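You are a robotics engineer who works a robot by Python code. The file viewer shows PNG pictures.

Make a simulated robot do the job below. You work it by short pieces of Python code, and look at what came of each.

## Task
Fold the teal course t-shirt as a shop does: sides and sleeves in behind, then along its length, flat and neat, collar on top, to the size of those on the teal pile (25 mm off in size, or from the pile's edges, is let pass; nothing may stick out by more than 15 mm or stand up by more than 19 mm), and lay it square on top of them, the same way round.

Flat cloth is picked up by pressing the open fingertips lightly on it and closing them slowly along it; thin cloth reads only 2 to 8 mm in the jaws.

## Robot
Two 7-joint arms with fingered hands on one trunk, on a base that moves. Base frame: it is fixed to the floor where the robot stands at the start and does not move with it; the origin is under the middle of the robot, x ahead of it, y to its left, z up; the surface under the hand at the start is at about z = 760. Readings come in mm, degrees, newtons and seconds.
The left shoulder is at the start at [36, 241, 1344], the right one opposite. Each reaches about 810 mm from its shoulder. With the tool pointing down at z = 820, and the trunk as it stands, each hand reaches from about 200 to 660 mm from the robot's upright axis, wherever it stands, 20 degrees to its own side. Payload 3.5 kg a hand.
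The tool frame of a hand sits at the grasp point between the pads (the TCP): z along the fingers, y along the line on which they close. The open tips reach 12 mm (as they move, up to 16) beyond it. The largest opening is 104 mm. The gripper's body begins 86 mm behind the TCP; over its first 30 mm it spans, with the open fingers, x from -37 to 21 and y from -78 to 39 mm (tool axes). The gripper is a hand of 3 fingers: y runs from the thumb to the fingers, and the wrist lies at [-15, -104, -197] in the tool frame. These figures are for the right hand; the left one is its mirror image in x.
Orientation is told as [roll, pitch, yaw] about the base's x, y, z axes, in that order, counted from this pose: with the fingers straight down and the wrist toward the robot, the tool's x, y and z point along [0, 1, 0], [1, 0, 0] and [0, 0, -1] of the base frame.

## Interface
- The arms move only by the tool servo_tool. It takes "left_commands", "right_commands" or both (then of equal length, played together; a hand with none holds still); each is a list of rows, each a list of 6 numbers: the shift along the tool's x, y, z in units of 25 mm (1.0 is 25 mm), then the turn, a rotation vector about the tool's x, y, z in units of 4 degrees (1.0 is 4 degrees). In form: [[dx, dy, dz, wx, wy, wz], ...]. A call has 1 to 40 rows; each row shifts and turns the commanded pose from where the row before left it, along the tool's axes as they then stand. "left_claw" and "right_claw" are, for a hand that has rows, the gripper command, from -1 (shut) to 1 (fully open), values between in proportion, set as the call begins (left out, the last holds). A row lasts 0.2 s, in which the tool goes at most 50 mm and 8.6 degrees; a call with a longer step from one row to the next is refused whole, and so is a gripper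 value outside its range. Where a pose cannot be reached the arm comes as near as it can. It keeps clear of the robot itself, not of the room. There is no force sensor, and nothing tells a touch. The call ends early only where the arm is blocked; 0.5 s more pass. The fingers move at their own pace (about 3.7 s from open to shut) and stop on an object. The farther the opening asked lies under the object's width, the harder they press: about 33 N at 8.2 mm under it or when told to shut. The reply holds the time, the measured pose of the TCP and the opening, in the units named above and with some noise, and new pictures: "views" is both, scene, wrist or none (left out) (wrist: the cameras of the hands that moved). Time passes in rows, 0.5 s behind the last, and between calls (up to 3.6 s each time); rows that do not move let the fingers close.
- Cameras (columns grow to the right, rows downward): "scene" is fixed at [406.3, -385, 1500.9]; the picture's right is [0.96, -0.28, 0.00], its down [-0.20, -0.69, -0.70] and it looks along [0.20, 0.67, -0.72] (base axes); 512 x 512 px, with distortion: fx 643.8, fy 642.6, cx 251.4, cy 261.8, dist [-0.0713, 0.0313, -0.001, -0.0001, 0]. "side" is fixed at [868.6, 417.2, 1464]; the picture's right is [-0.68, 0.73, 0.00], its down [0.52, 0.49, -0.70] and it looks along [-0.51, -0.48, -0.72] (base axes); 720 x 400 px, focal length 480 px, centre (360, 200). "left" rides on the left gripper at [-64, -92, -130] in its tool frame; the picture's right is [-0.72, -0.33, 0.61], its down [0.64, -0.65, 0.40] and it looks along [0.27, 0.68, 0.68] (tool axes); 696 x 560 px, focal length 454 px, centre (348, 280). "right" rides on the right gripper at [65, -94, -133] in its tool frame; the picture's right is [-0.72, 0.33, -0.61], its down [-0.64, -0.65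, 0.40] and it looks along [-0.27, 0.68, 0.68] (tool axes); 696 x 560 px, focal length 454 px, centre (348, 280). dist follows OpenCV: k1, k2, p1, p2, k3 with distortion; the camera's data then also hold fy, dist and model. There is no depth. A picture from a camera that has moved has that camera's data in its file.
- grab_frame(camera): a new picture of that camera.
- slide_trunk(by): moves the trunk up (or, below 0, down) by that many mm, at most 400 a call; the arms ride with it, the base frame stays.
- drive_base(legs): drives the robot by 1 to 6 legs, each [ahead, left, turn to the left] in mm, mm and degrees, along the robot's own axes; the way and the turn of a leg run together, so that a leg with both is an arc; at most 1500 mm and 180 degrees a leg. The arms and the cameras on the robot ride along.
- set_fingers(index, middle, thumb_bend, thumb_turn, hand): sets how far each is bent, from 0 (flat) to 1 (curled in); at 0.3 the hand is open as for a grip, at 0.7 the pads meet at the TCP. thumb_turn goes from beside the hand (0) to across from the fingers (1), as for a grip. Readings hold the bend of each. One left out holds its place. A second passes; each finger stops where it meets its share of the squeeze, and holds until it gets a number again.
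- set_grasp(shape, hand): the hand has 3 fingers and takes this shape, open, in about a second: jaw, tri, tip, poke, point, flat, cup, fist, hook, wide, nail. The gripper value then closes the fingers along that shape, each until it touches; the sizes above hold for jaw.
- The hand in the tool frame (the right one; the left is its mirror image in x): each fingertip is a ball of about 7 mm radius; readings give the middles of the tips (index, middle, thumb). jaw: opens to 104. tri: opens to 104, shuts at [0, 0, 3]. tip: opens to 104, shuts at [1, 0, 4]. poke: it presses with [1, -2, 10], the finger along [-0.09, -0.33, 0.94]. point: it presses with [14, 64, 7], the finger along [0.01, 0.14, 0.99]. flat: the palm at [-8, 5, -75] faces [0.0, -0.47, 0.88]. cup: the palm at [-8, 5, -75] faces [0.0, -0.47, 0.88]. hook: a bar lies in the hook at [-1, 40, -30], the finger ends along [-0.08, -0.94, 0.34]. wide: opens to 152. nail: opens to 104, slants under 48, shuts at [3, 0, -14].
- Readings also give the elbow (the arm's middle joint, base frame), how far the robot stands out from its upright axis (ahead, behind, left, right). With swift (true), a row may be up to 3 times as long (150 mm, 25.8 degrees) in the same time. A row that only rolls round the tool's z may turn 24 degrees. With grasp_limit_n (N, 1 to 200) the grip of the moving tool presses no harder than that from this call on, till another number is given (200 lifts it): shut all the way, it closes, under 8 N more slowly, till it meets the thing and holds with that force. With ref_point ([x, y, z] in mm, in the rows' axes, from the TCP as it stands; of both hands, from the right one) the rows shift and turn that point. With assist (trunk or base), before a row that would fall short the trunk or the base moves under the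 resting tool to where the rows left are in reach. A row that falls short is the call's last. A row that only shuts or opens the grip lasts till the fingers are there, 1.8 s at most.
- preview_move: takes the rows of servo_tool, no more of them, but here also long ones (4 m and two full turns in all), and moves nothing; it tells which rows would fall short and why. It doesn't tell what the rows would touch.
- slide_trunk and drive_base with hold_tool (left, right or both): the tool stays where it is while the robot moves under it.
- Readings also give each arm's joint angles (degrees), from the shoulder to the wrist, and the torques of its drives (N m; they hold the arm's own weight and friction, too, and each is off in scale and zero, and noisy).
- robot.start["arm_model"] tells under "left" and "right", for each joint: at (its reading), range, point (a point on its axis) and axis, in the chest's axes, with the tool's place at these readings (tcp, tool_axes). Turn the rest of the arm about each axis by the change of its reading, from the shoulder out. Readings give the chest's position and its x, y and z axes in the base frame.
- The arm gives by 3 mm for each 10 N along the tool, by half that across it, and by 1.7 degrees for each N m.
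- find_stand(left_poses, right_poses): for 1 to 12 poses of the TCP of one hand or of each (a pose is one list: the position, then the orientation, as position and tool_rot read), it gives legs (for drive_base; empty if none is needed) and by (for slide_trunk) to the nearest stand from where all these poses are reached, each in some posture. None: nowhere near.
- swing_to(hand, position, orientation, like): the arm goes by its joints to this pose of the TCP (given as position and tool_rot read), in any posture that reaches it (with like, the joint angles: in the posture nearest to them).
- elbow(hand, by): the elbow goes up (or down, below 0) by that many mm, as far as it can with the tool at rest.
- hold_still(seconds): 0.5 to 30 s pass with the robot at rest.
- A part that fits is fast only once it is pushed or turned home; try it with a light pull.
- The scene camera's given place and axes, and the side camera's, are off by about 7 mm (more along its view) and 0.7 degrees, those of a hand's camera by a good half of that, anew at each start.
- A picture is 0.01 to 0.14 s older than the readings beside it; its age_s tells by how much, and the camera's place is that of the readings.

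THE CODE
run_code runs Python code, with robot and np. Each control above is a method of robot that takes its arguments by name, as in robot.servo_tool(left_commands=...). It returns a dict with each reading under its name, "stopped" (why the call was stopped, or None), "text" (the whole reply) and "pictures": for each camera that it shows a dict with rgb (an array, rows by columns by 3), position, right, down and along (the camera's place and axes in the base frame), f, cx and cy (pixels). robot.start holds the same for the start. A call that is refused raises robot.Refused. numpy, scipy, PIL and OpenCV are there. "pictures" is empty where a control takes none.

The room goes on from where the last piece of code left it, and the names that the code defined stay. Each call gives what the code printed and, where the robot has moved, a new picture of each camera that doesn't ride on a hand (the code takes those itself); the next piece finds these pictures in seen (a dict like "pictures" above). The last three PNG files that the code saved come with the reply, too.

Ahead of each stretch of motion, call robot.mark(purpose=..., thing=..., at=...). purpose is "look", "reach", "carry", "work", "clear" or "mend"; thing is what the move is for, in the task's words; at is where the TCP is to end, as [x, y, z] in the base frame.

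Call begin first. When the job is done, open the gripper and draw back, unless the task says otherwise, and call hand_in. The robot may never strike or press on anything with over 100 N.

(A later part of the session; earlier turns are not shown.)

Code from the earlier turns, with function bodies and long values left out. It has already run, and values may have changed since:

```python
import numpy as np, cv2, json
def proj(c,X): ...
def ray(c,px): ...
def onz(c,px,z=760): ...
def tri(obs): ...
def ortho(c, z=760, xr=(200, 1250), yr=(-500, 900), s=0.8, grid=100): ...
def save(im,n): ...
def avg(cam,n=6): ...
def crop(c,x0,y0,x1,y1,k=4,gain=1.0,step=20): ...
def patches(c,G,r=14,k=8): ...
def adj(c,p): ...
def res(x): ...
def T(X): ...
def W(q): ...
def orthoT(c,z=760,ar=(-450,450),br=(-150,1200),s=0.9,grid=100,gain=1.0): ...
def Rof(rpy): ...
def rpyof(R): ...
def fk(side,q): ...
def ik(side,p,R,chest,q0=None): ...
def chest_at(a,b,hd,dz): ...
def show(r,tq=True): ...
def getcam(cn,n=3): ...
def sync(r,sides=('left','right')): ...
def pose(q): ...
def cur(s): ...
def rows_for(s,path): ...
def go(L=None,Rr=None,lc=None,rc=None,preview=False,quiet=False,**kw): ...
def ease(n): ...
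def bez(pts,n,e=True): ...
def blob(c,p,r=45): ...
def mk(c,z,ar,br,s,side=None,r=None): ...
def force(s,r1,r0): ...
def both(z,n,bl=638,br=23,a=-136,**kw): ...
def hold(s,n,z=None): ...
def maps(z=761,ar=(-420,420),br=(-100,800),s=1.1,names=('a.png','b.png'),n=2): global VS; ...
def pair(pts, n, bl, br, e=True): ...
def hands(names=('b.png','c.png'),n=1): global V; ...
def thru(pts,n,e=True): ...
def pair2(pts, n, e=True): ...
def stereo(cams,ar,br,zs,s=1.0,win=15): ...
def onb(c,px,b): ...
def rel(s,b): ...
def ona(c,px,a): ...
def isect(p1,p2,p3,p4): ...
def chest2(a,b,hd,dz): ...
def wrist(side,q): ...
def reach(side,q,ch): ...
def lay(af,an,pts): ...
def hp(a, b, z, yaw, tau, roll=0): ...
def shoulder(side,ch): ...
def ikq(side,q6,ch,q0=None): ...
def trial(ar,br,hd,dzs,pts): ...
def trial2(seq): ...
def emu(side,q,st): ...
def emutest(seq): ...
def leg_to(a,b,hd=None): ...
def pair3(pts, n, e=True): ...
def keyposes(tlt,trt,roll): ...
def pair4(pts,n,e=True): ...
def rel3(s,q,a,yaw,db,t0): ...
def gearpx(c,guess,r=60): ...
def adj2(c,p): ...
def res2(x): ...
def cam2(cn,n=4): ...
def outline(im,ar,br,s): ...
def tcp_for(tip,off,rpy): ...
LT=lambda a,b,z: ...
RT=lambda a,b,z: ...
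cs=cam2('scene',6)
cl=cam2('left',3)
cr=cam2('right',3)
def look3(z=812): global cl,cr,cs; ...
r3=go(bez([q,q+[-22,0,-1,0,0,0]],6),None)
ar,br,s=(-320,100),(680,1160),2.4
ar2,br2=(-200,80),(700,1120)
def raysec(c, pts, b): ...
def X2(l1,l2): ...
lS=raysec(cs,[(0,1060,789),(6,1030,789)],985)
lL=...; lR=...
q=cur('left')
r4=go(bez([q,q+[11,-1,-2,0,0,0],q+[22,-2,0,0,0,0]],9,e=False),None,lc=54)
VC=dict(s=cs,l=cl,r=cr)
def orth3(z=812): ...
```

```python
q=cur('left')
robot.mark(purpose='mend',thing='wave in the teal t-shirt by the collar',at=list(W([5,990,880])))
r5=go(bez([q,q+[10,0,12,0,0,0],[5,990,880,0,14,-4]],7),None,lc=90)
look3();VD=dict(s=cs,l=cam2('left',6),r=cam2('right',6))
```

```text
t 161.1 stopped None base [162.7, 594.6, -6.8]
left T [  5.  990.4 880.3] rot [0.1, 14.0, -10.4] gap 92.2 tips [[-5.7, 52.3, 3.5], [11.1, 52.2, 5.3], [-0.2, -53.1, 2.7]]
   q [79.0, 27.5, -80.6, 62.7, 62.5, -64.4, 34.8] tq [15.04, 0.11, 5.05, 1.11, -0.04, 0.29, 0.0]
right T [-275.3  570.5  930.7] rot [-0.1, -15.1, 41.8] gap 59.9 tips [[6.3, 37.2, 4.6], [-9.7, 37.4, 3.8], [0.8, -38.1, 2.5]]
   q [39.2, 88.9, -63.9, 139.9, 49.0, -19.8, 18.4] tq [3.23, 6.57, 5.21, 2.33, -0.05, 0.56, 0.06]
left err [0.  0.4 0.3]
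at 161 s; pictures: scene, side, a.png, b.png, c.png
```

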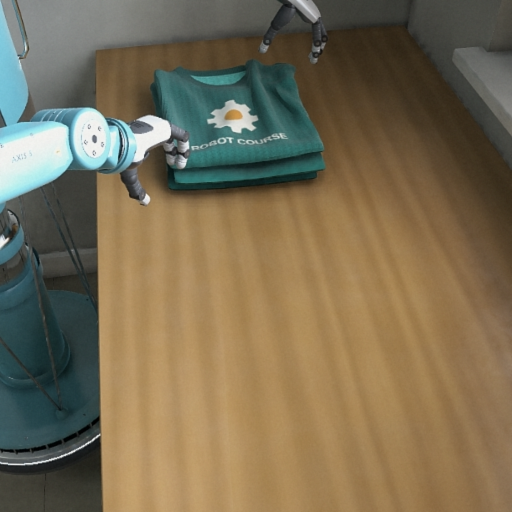

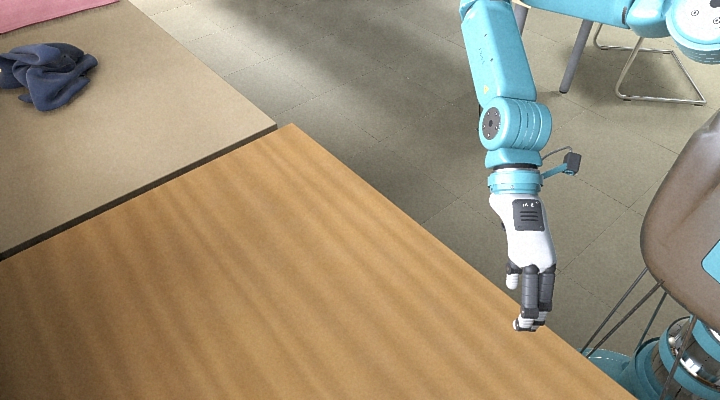

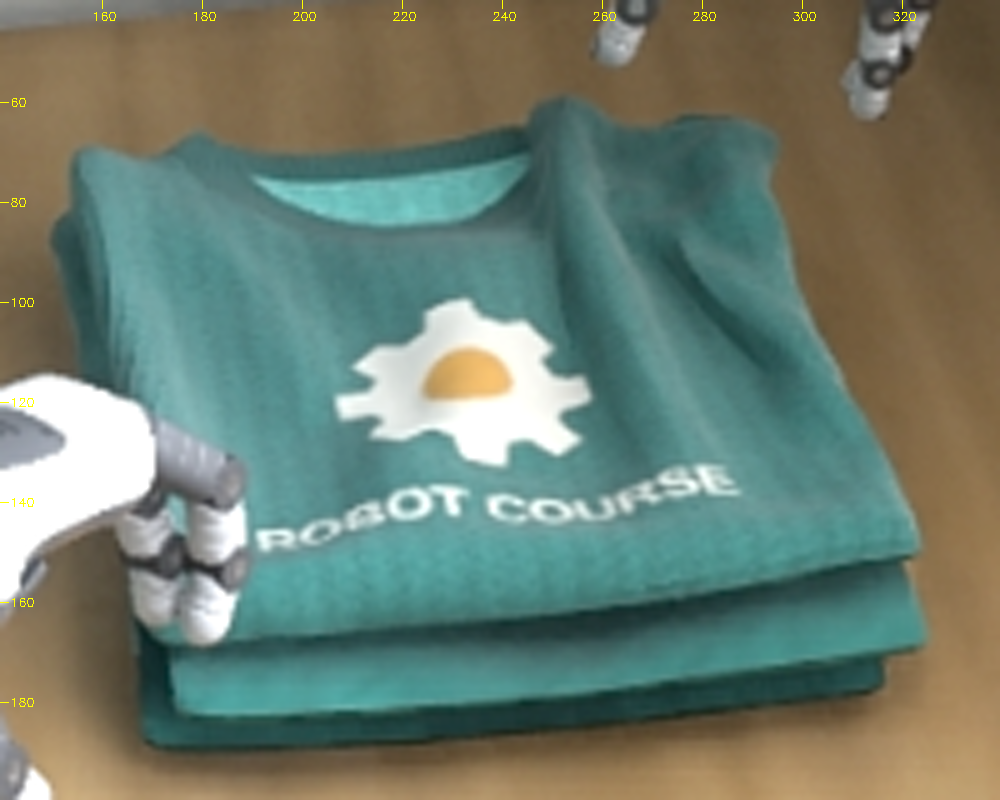

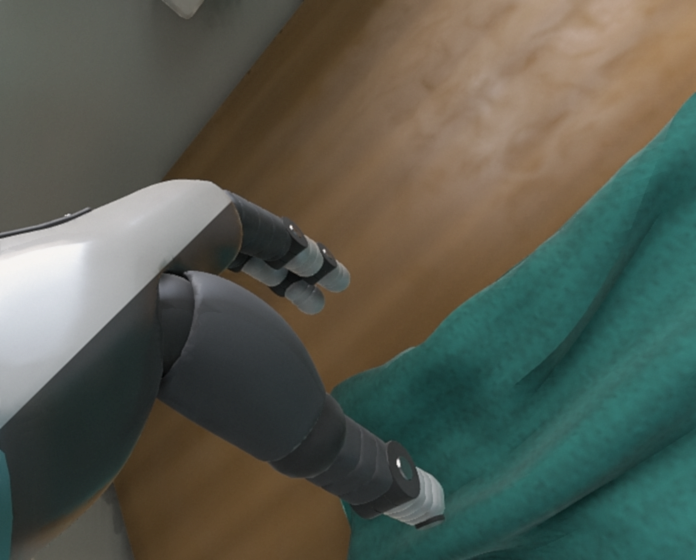

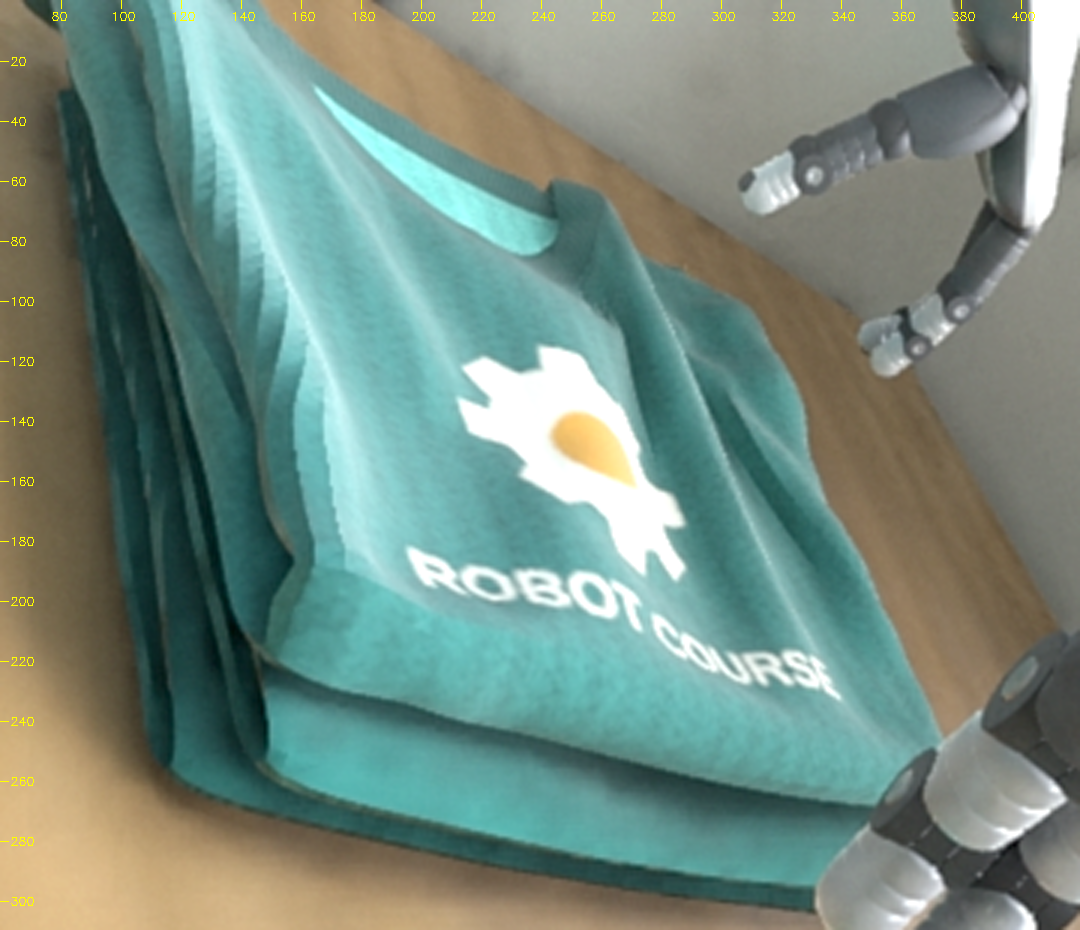

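```python
q=cur('left')
robot.mark(purpose='mend',thing='wave in the teal t-shirt by the collar',at=list(W([-60,1015,880])))
r6=go(bez([q,[-60,1015,880,0,10,-2]],7),None,quiet=True)
VE=dict(l=cam2('left',6))
def hmap(cams,ar_,br_,zs=np.arange(795,845,1.0),s_=2.0,win=8):
    vols=[]
    for z in zs:
        ims=[];oks=[]
        for c in cams:
            im=orthoT(c,z,ar_,br_,s_,0).astype(np.float32)
            ok=((im[...,1]>im[...,0]*1.35)&(im.sum(2)>0)).astype(np.float32)
            g=np.log(im[...,1]+5);g=cv2.GaussianBlur(g,(0,0),0.6*s_)-cv2.GaussianBlur(g,(0,0),2.2*s_)
            g=g/np.sqrt(cv2.GaussianBlur(g*g,(0,0),win*s_/2)+1e-7);ims.append(g);oks.append(cv2.erode(ok,np.ones((5,5))))
        sc=0;n=0
        for i in range(len(cams)):
            for j in range(i):
                w=oks[i]*oks[j];sc=sc+w*cv2.GaussianBlur(ims[i]*ims[j],(0,0),win*s_/2);n=n+w
        vols.append(sc/np.maximum(n,1))
    vols=np.array(vols);return np.array(zs)[vols.argmax(0)],vols.max(0)
def hshow(Z,Q,ar_,br_,s_,name,th=0.35):
    im=cv2.applyColorMap(np.clip((Z-800)/40*255,0,255).astype(np.uint8),cv2.COLORMAP_JET)[...,::-1].copy();im[Q<th]=0
    im=cv2.resize(im,None,fx=1.5,fy=1.5,interpolation=cv2.INTER_NEAREST);k=s_*1.5
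    for a_ in range(int(np.ceil(ar_[0]/20))*20,ar_[1],20):
        cv2.putText(im,str(a_),(2,int((ar_[1]-a_)*k)+4),0,0.4,(255,255,255),1)
        for b_ in range(int(np.ceil(br_[0]/20))*20,br_[1],20):
            i,j=int((ar_[1]-a_)*s_),int((br_[1]-b_)*s_)
            if a_==int(np.ceil(ar_[0]/20))*20: cv2.putText(im,str(b_),(int(j*1.5)-14,12),0,0.4,(255,255,255),1)
            m=Q[max(i-4,0):i+4,max(j-4,0):j+4]>th
            if m.sum()>20: cv2.putText(im,'%d'%(np.median(Z[max(i-4,0):i+4,max(j-4,0):j+4][m])-800),(int(j*1.5)-7,int(i*1.5)+4),0,0.42,(0,0,0),1)
    save(im,name)
A_,B_=(-150,60),(740,1110)
Z,Q=hmap([VD['l'],VE['l'],VC['l']],A_,B_);hshow(Z,Q,A_,B_,2.0,'a.png')
save(VE['l']['rgb'],'b.png')
save(outline(orthoT(VD['l'],822,ar2,br2,2.6,50,1.5),ar2,br2,2.6),'c.png')
```

```text
at 163 s; pictures: scene, side, a.png, b.png, c.png
```

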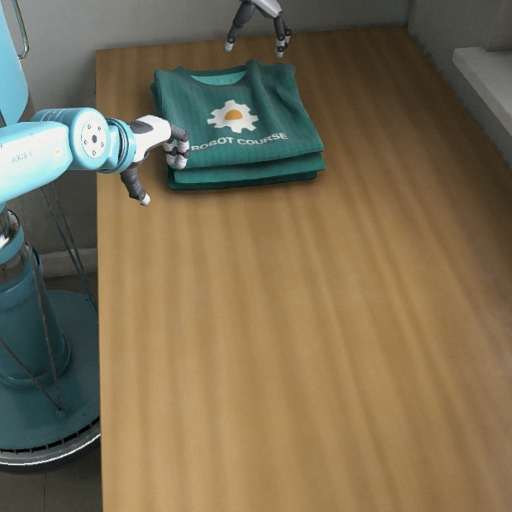

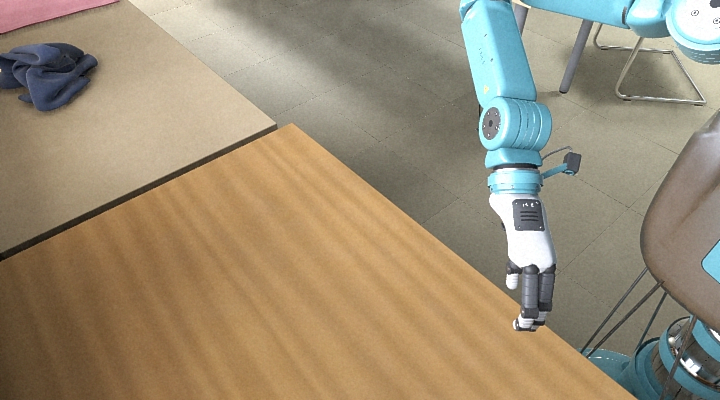

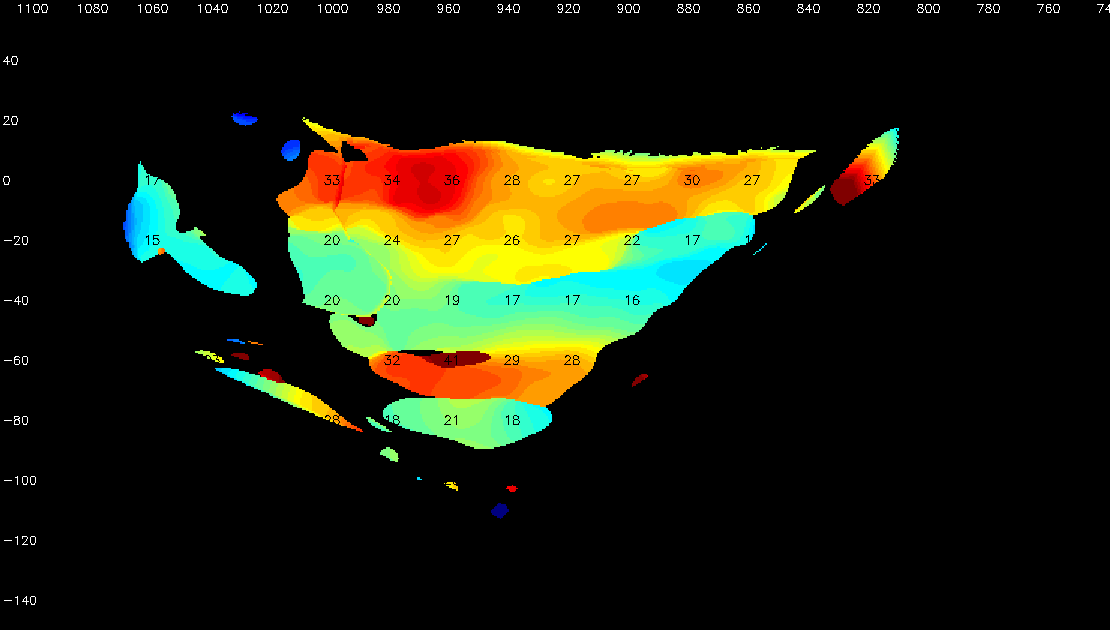

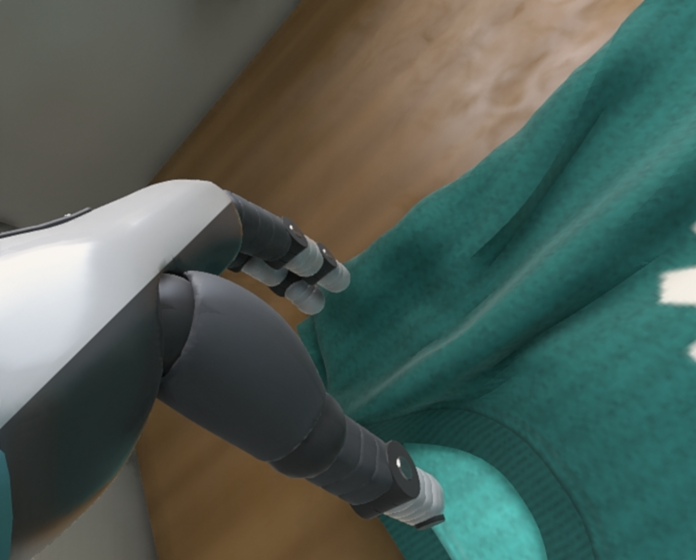

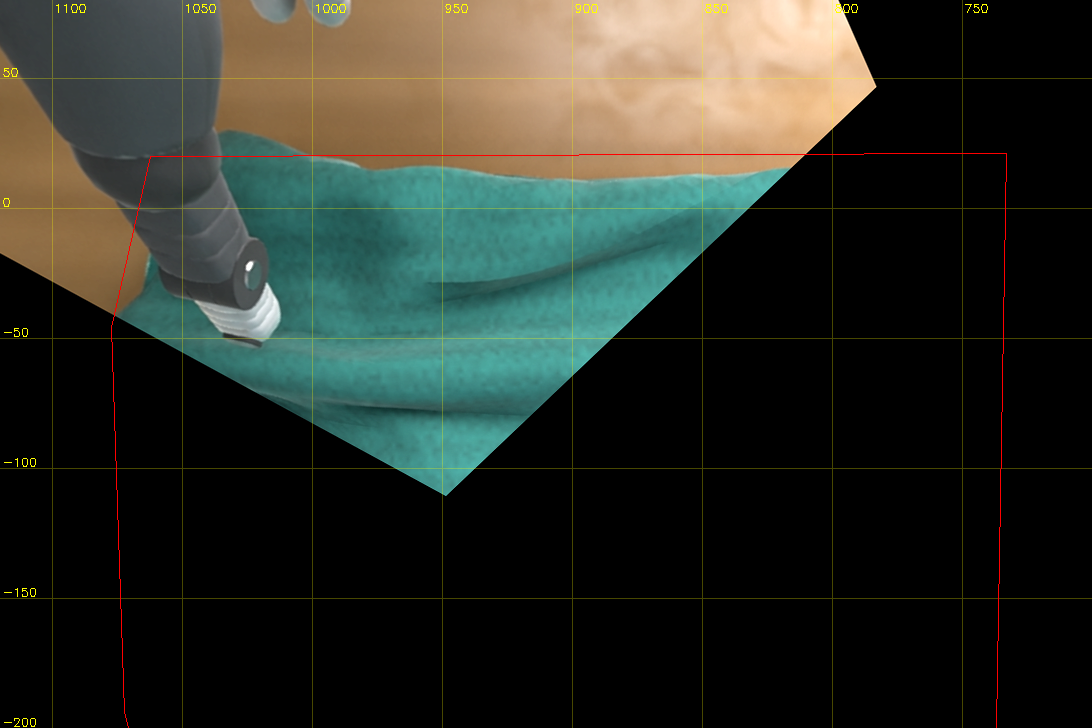

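```python
FT=lambda a,b,z,p=10,y=-2:tcp_for([a,b,z],[2.7,52.2,4.4],[0,p,y])
q=cur('left');pa=FT(-1,975,828)
robot.mark(purpose='mend',thing='curled far edge of the teal t-shirt',at=list(W(pa[:3])))
r7=go(bez([q,FT(-6,980,865),FT(-4,975,850),pa],9),None)
print('F',force('left',r7,r6))
look3()
```

```text
t 165.1 stopped None base [162.7, 594.6, -6.8]
left T [-52.1 974.4 841.9] rot [-0.1, 10.0, -8.3] gap 92.2 tips [[-5.7, 52.3, 3.5], [11.1, 52.2, 5.3], [-0.2, -53.1, 2.7]]
   q [73.7, 35.5, -85.5, 84.3, 49.7, -62.4, 55.8] tq [12.46, 1.01, 5.34, 1.81, -0.39, 0.29, 0.07]
right T [-275.3  570.5  930.7] rot [-0.1, -15.1, 41.8] gap 59.9 tips [[6.3, 37.2, 4.6], [-9.7, 37.4, 3.8], [0.8, -38.1, 2.5]]
   q [39.2, 89.0, -63.8, 140.0, 49.1, -19.8, 18.3] tq [3.27, 6.77, 4.94, 2.47, 0.02, 0.63, 0.06]
left err [-0.4  0.3  0.5]
F [-0.1  0.4  0.2]
at 165 s; pictures: scene, side, a.png, b.png, c.png
```

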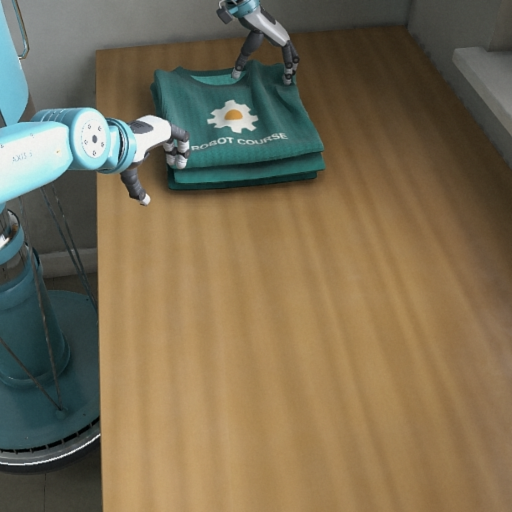

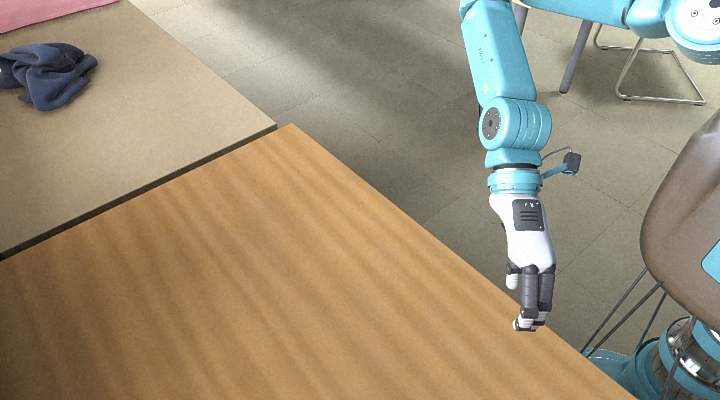

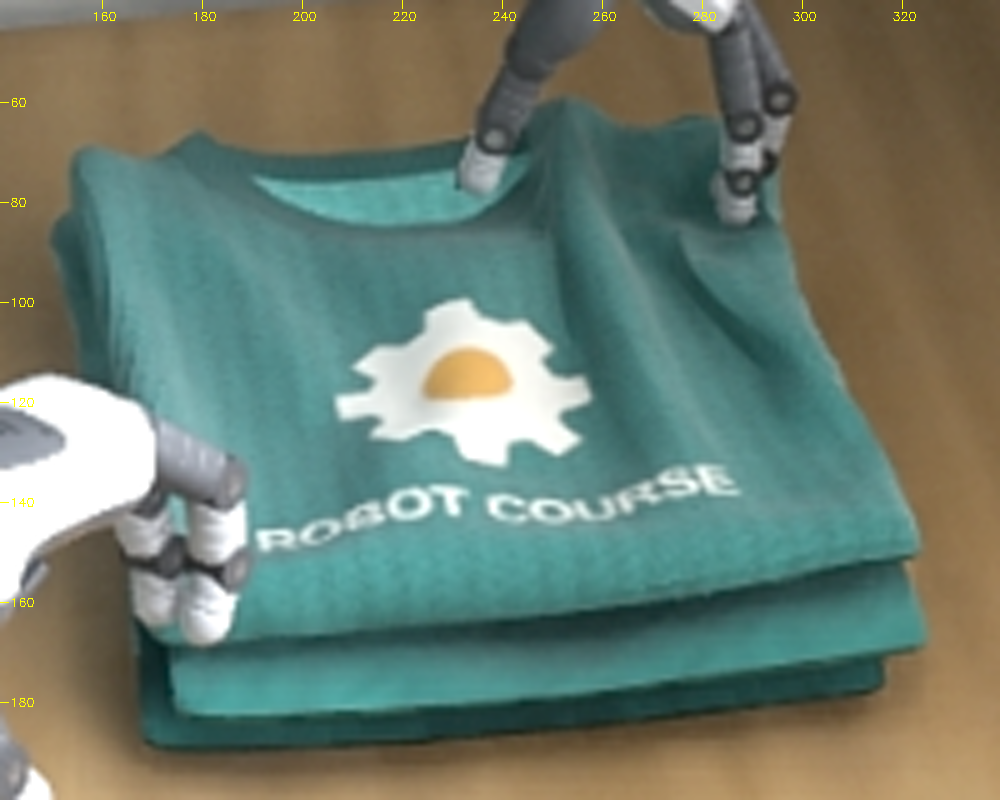

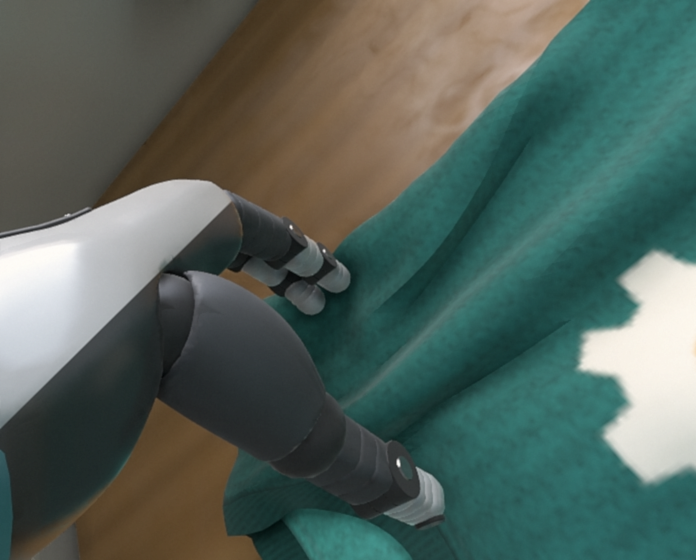

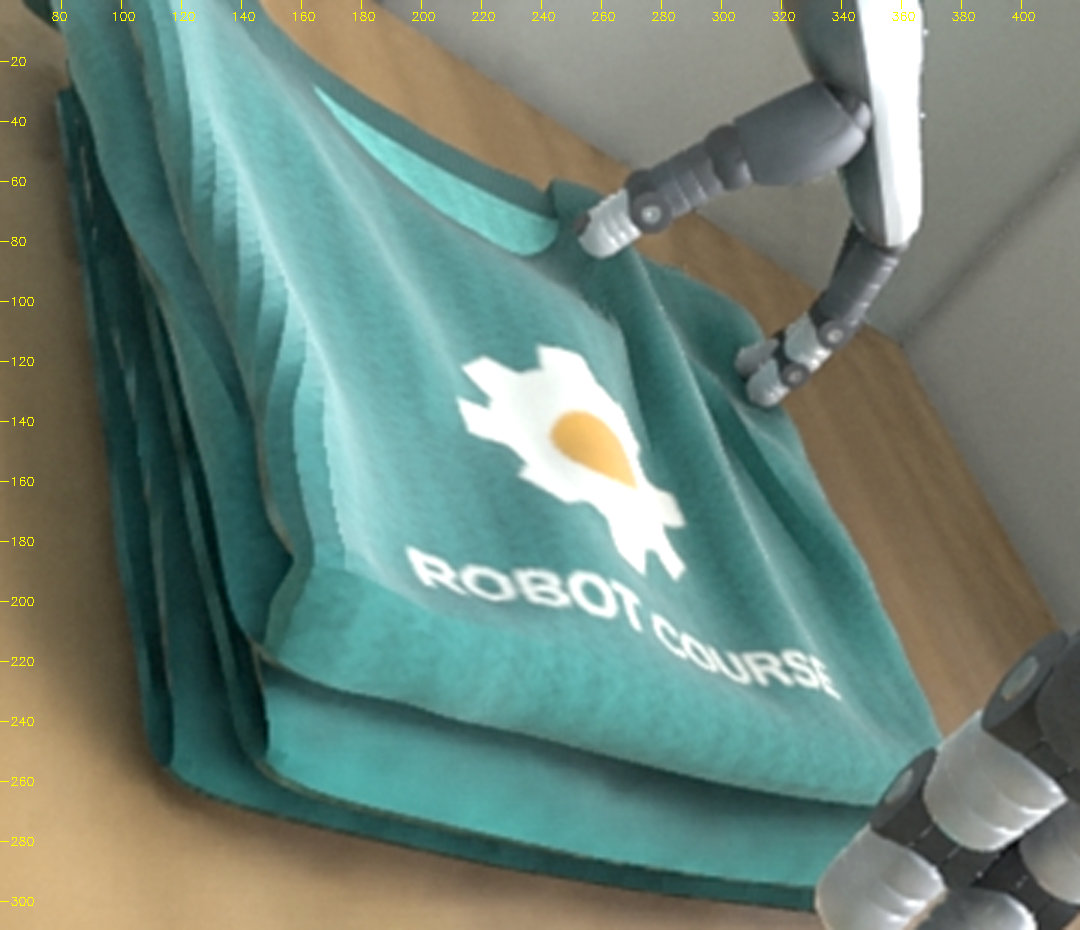

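```python
q=cur('left');pb=FT(52,1022,838,14,-7)
robot.mark(purpose='mend',thing='far shoulder corner of the teal t-shirt',at=list(W(pb[:3])))
r8_=go(bez([q,FT(-1,976,858),FT(45,1018,862,14,-7),pb],9),None)
look3();VF=dict(s=cs,l=cam2('left',6),r=cam2('right',6))
def cmpR(c1,c2,name,box=(230,40,390,260),k=4):
    save(np.hstack([crop(c1,*box,k,1.2),crop(c2,*box,k,1.2)]),name)
cmpR(VD['r'],VF['r'],'c.png')
```

```text
t 167.4 stopped None base [162.7, 594.6, -6.8]
left T [   1.9 1025.6  855.6] rot [-0.2, 13.6, -13.2] gap 92.2 tips [[-5.7, 52.3, 3.5], [11.1, 52.2, 5.3], [-0.2, -53.1, 2.7]]
   q [76.8, 31.3, -81.5, 61.6, 65.3, -59.0, 27.8] tq [14.08, 0.7, 4.73, 1.12, -0.19, 0.46, -0.04]
right T [-275.4  570.5  930.7] rot [-0.1, -15.1, 41.8] gap 59.9 tips [[6.3, 37.2, 4.6], [-9.7, 37.4, 3.8], [0.8, -38.1, 2.5]]
   q [39.2, 89.0, -63.8, 139.9, 49.1, -19.8, 18.3] tq [3.19, 6.57, 4.85, 2.12, 0.0, 0.6, 0.06]
left err [-0.6  0.2  0.7]
at 167 s; pictures: scene, side, a.png, b.png, c.png
```

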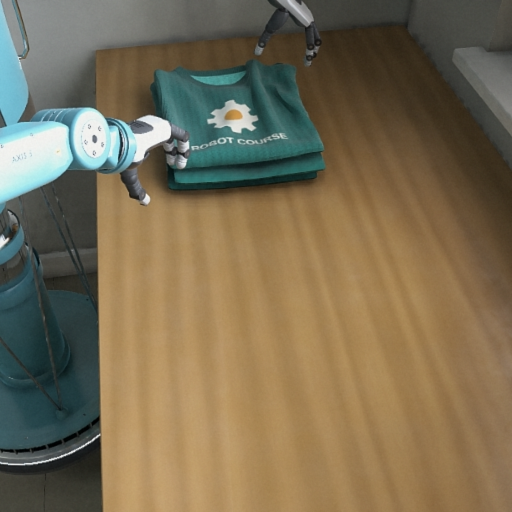

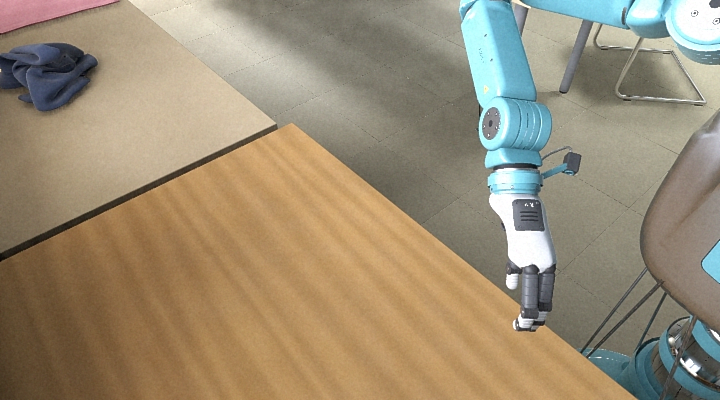

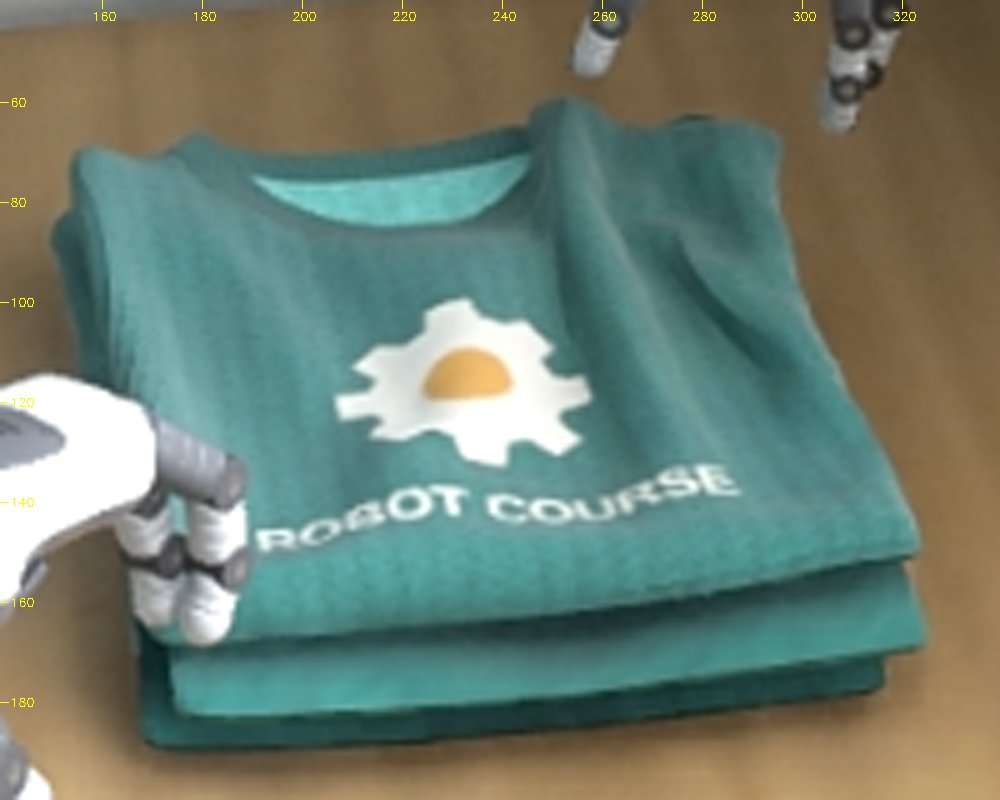

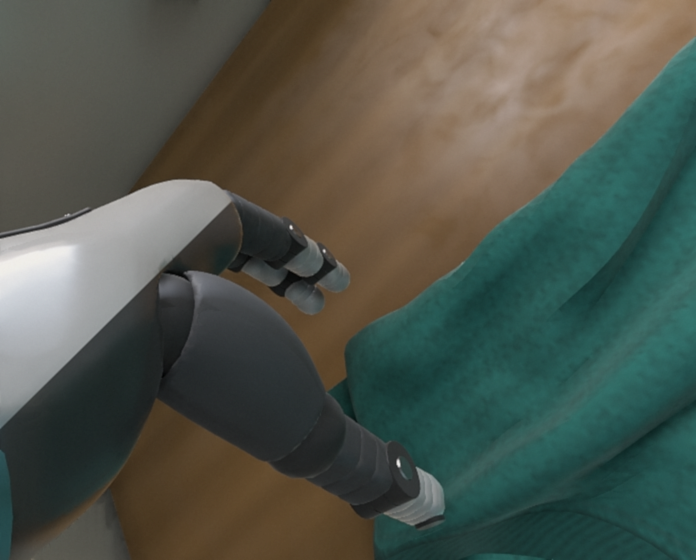

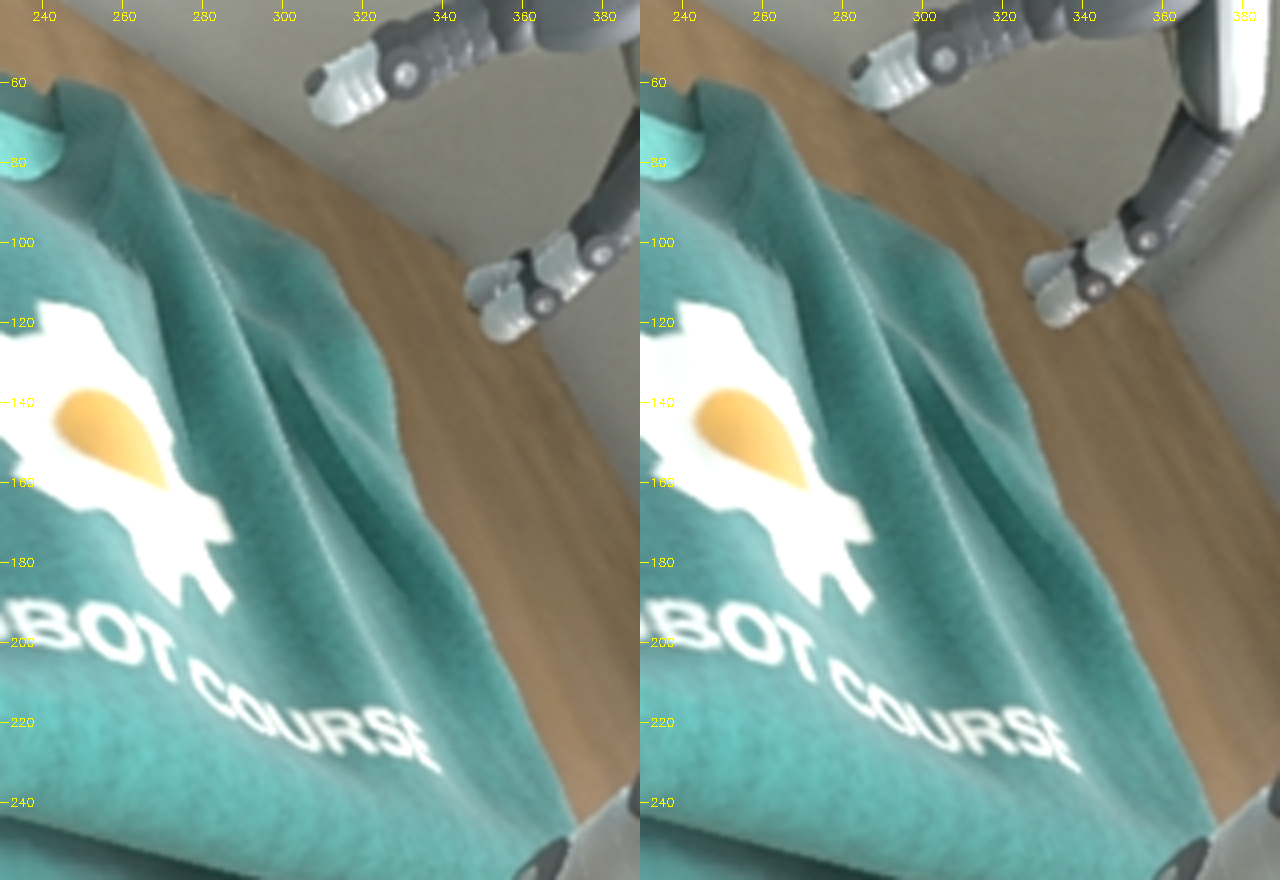

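```python
Z,Q=hmap([VD['l'],VF['l']],A_,B_,win=6);hshow(Z,Q,A_,B_,2.0,'a.png',0.4)
save(outline(orthoT(VF['l'],820,ar2,br2,2.6,50,1.5),ar2,br2,2.6),'b.png')
save(outline(orthoT(VF['s'],820,ar,br,s,50,1.3),ar,br,s),'c.png')
print(tri([(VF['l'],(345,352)),(VF['r'],(310,103))])[0:2], T(tri([(VF['l'],(345,352)),(VF['r'],(310,103))])[0]))
```

```text
(array([829.5, 765.2, 829.7]), [array([-0., -0.]), array([ 0., -0.])]) [  22.9 1036.   829.7]
at 167 s; pictures: a.png, b.png, c.png
```

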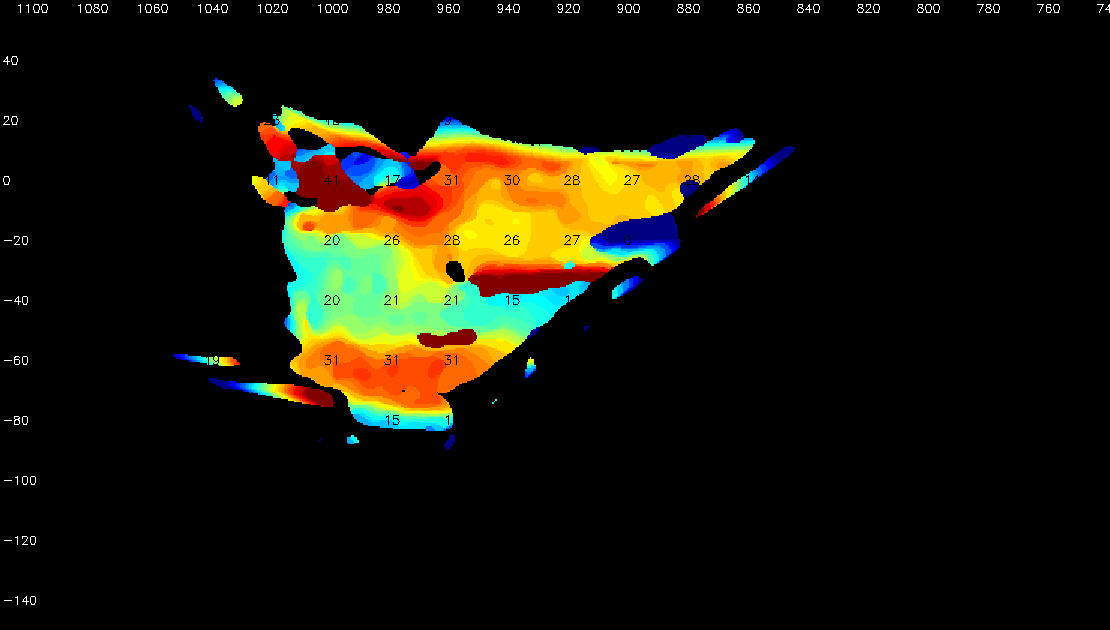

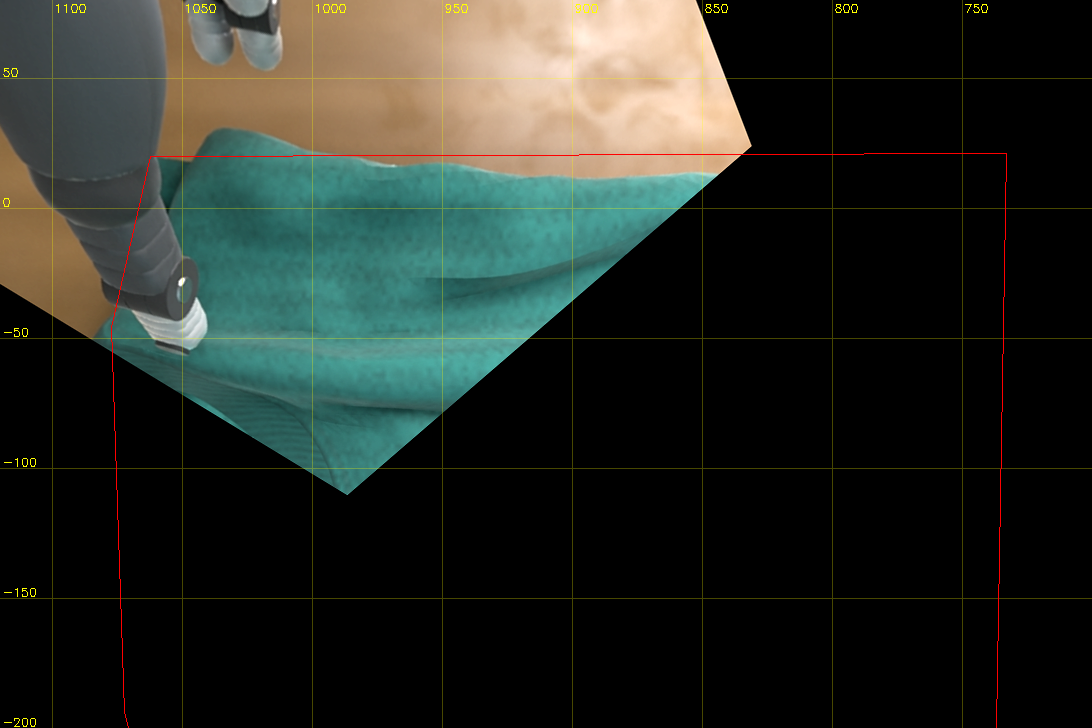

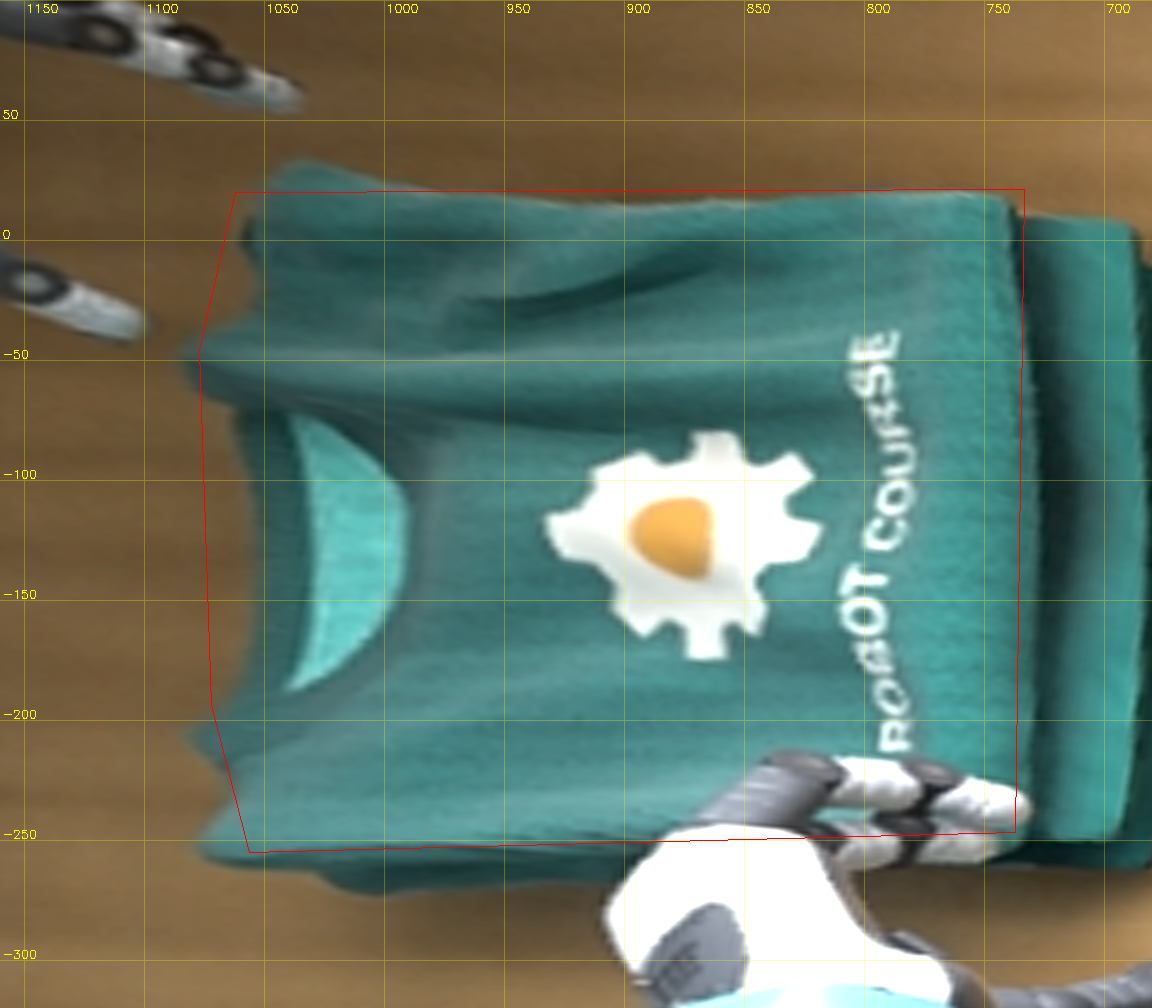

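```python
q=cur('left');F2=lambda a,b,z:FT(a,b,z,14,-7)
p1_=bez([q,F2(34,1026,846),F2(26,1027,836),F2(21,1027,826)],6)
p2_=bez([F2(21,1027,826),F2(8,1028,824.5)],5)
robot.mark(purpose='mend',thing='far shoulder corner of the teal t-shirt',at=list(W(p2_[-1][:3])))
r9_=go(np.r_[p1_,p2_],None)
print('F',force('left',r9_,r8_))
look3()
```

```text
t 170.0 stopped None base [162.7, 594.6, -6.8]
left T [ -41.5 1031.4  842.1] rot [-0.1, 14.0, -13.2] gap 92.2 tips [[-5.7, 52.3, 3.5], [11.1, 52.2, 5.3], [-0.2, -53.1, 2.7]]
   q [74.6, 39.1, -84.0, 76.3, 61.5, -58.9, 36.6] tq [12.86, 1.78, 5.47, 1.2, -0.03, 0.32, -0.06]
right T [-275.4  570.5  930.7] rot [-0.1, -15.1, 41.8] gap 59.9 tips [[6.3, 37.2, 4.6], [-9.7, 37.4, 3.8], [0.8, -38.1, 2.5]]
   q [39.2, 89.0, -63.9, 139.9, 49.1, -19.8, 18.3] tq [3.25, 6.94, 5.1, 2.45, -0.05, 0.58, 0.08]
left err [0.  0.  0.7]
F [ 1.1 -0.5  0. ]
at 170 s; pictures: scene, side, a.png, b.png, c.png
```

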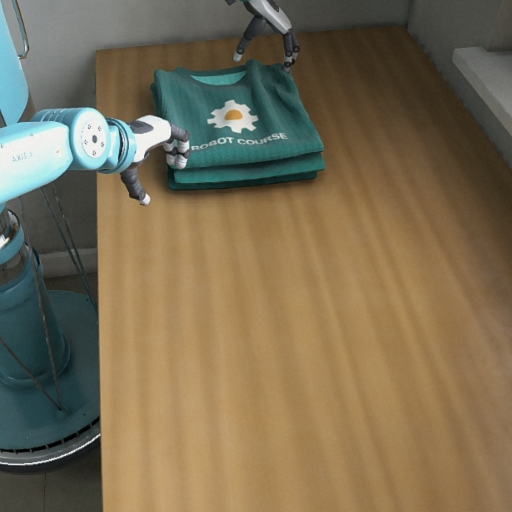

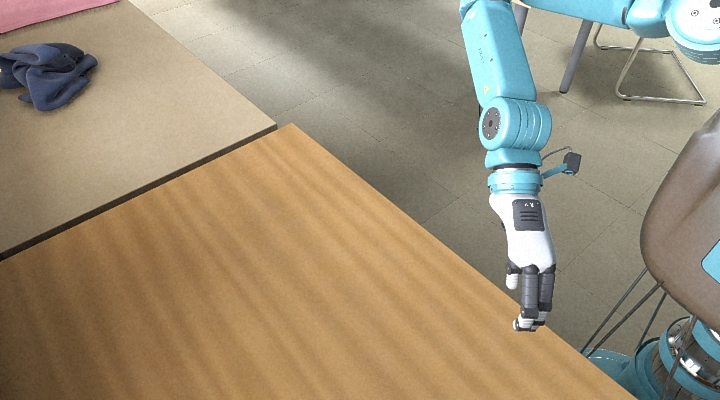

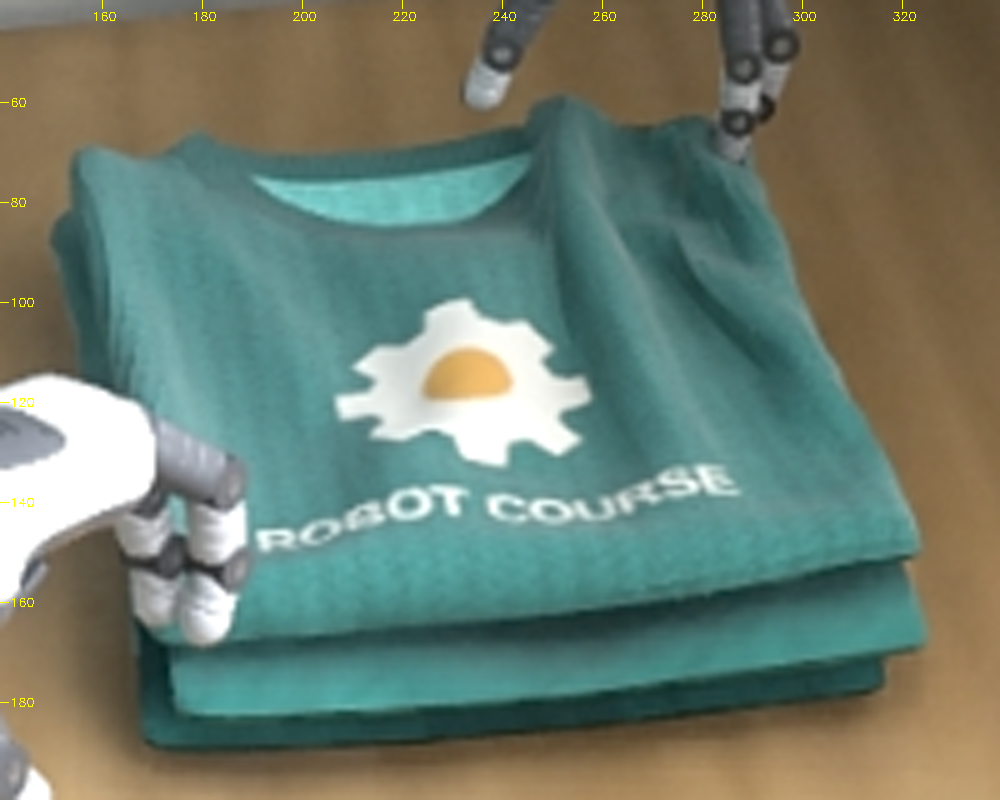

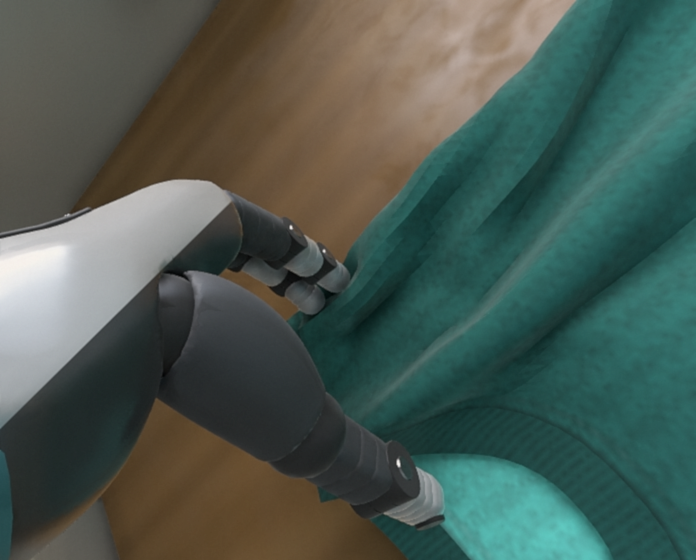

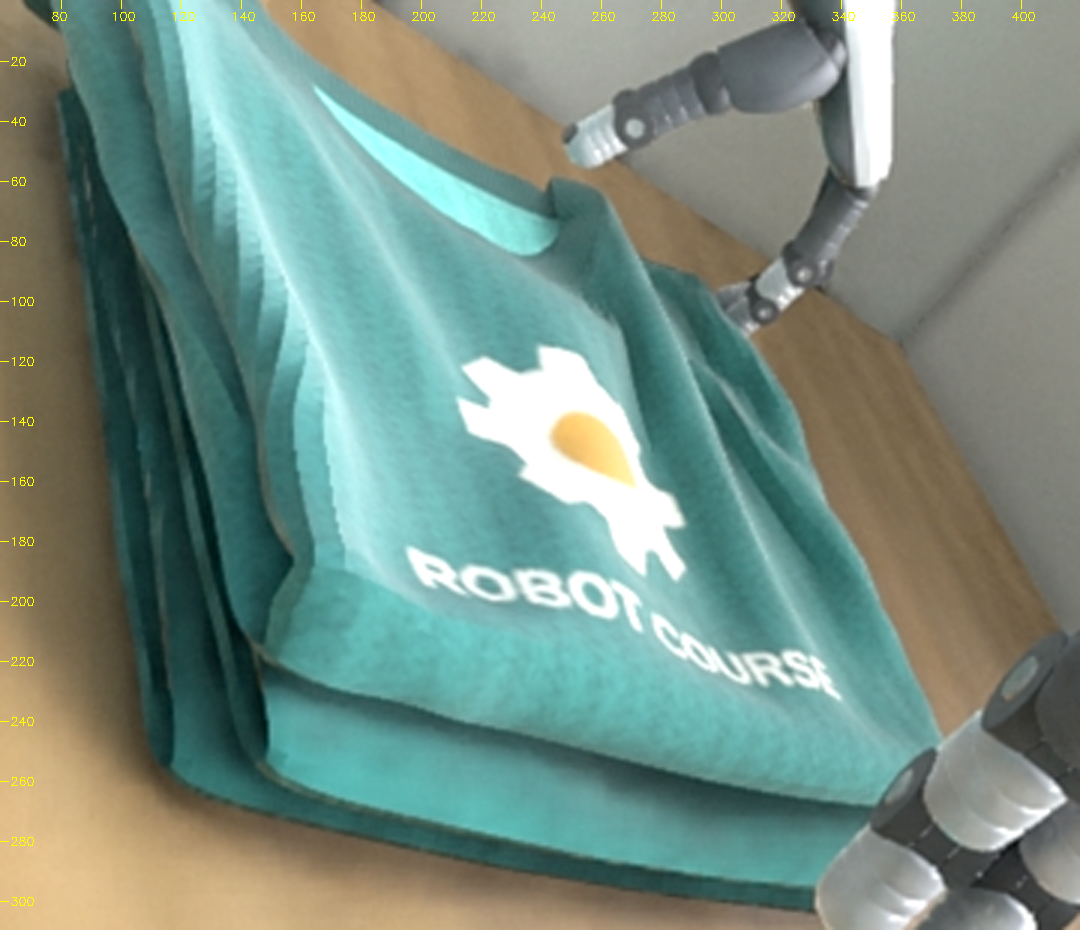

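```python
q=cur('left');pb=F2(-55,1045,858)
robot.mark(purpose='mend',thing='wave in the teal t-shirt by the collar',at=list(W(pb[:3])))
r10_=go(bez([q,F2(10,1028,862),F2(-30,1038,866),pb],9),None)
look3();VG=dict(s=cs,l=cam2('left',6),r=cam2('right',6))
cmpR(VF['r'],VG['r'],'c.png')
save(outline(orthoT(VG['s'],818,ar,br,s,50,1.3),ar,br,s),'a.png')
```

```text
t 172.1 stopped None base [162.7, 594.6, -6.8]
left T [-105.  1049.   875.5] rot [-0.2, 14.0, -13.2] gap 92.2 tips [[-5.7, 52.3, 3.5], [11.1, 52.2, 5.3], [-0.2, -53.1, 2.7]]
   q [74.2, 52.2, -82.5, 98.5, 58.8, -64.6, 44.9] tq [10.86, 2.2, 5.82, 1.45, -0.18, 0.44, 0.0]
right T [-275.4  570.6  930.7] rot [-0.1, -15.1, 41.8] gap 59.9 tips [[6.3, 37.2, 4.6], [-9.7, 37.4, 3.8], [0.8, -38.1, 2.5]]
   q [39.2, 89.0, -63.9, 139.9, 49.1, -19.8, 18.3] tq [3.32, 6.83, 5.15, 2.65, -0.02, 0.57, 0.1]
left err [-0.4  0.7  0.6]
at 172 s; pictures: scene, side, b.png, c.png, a.png
```

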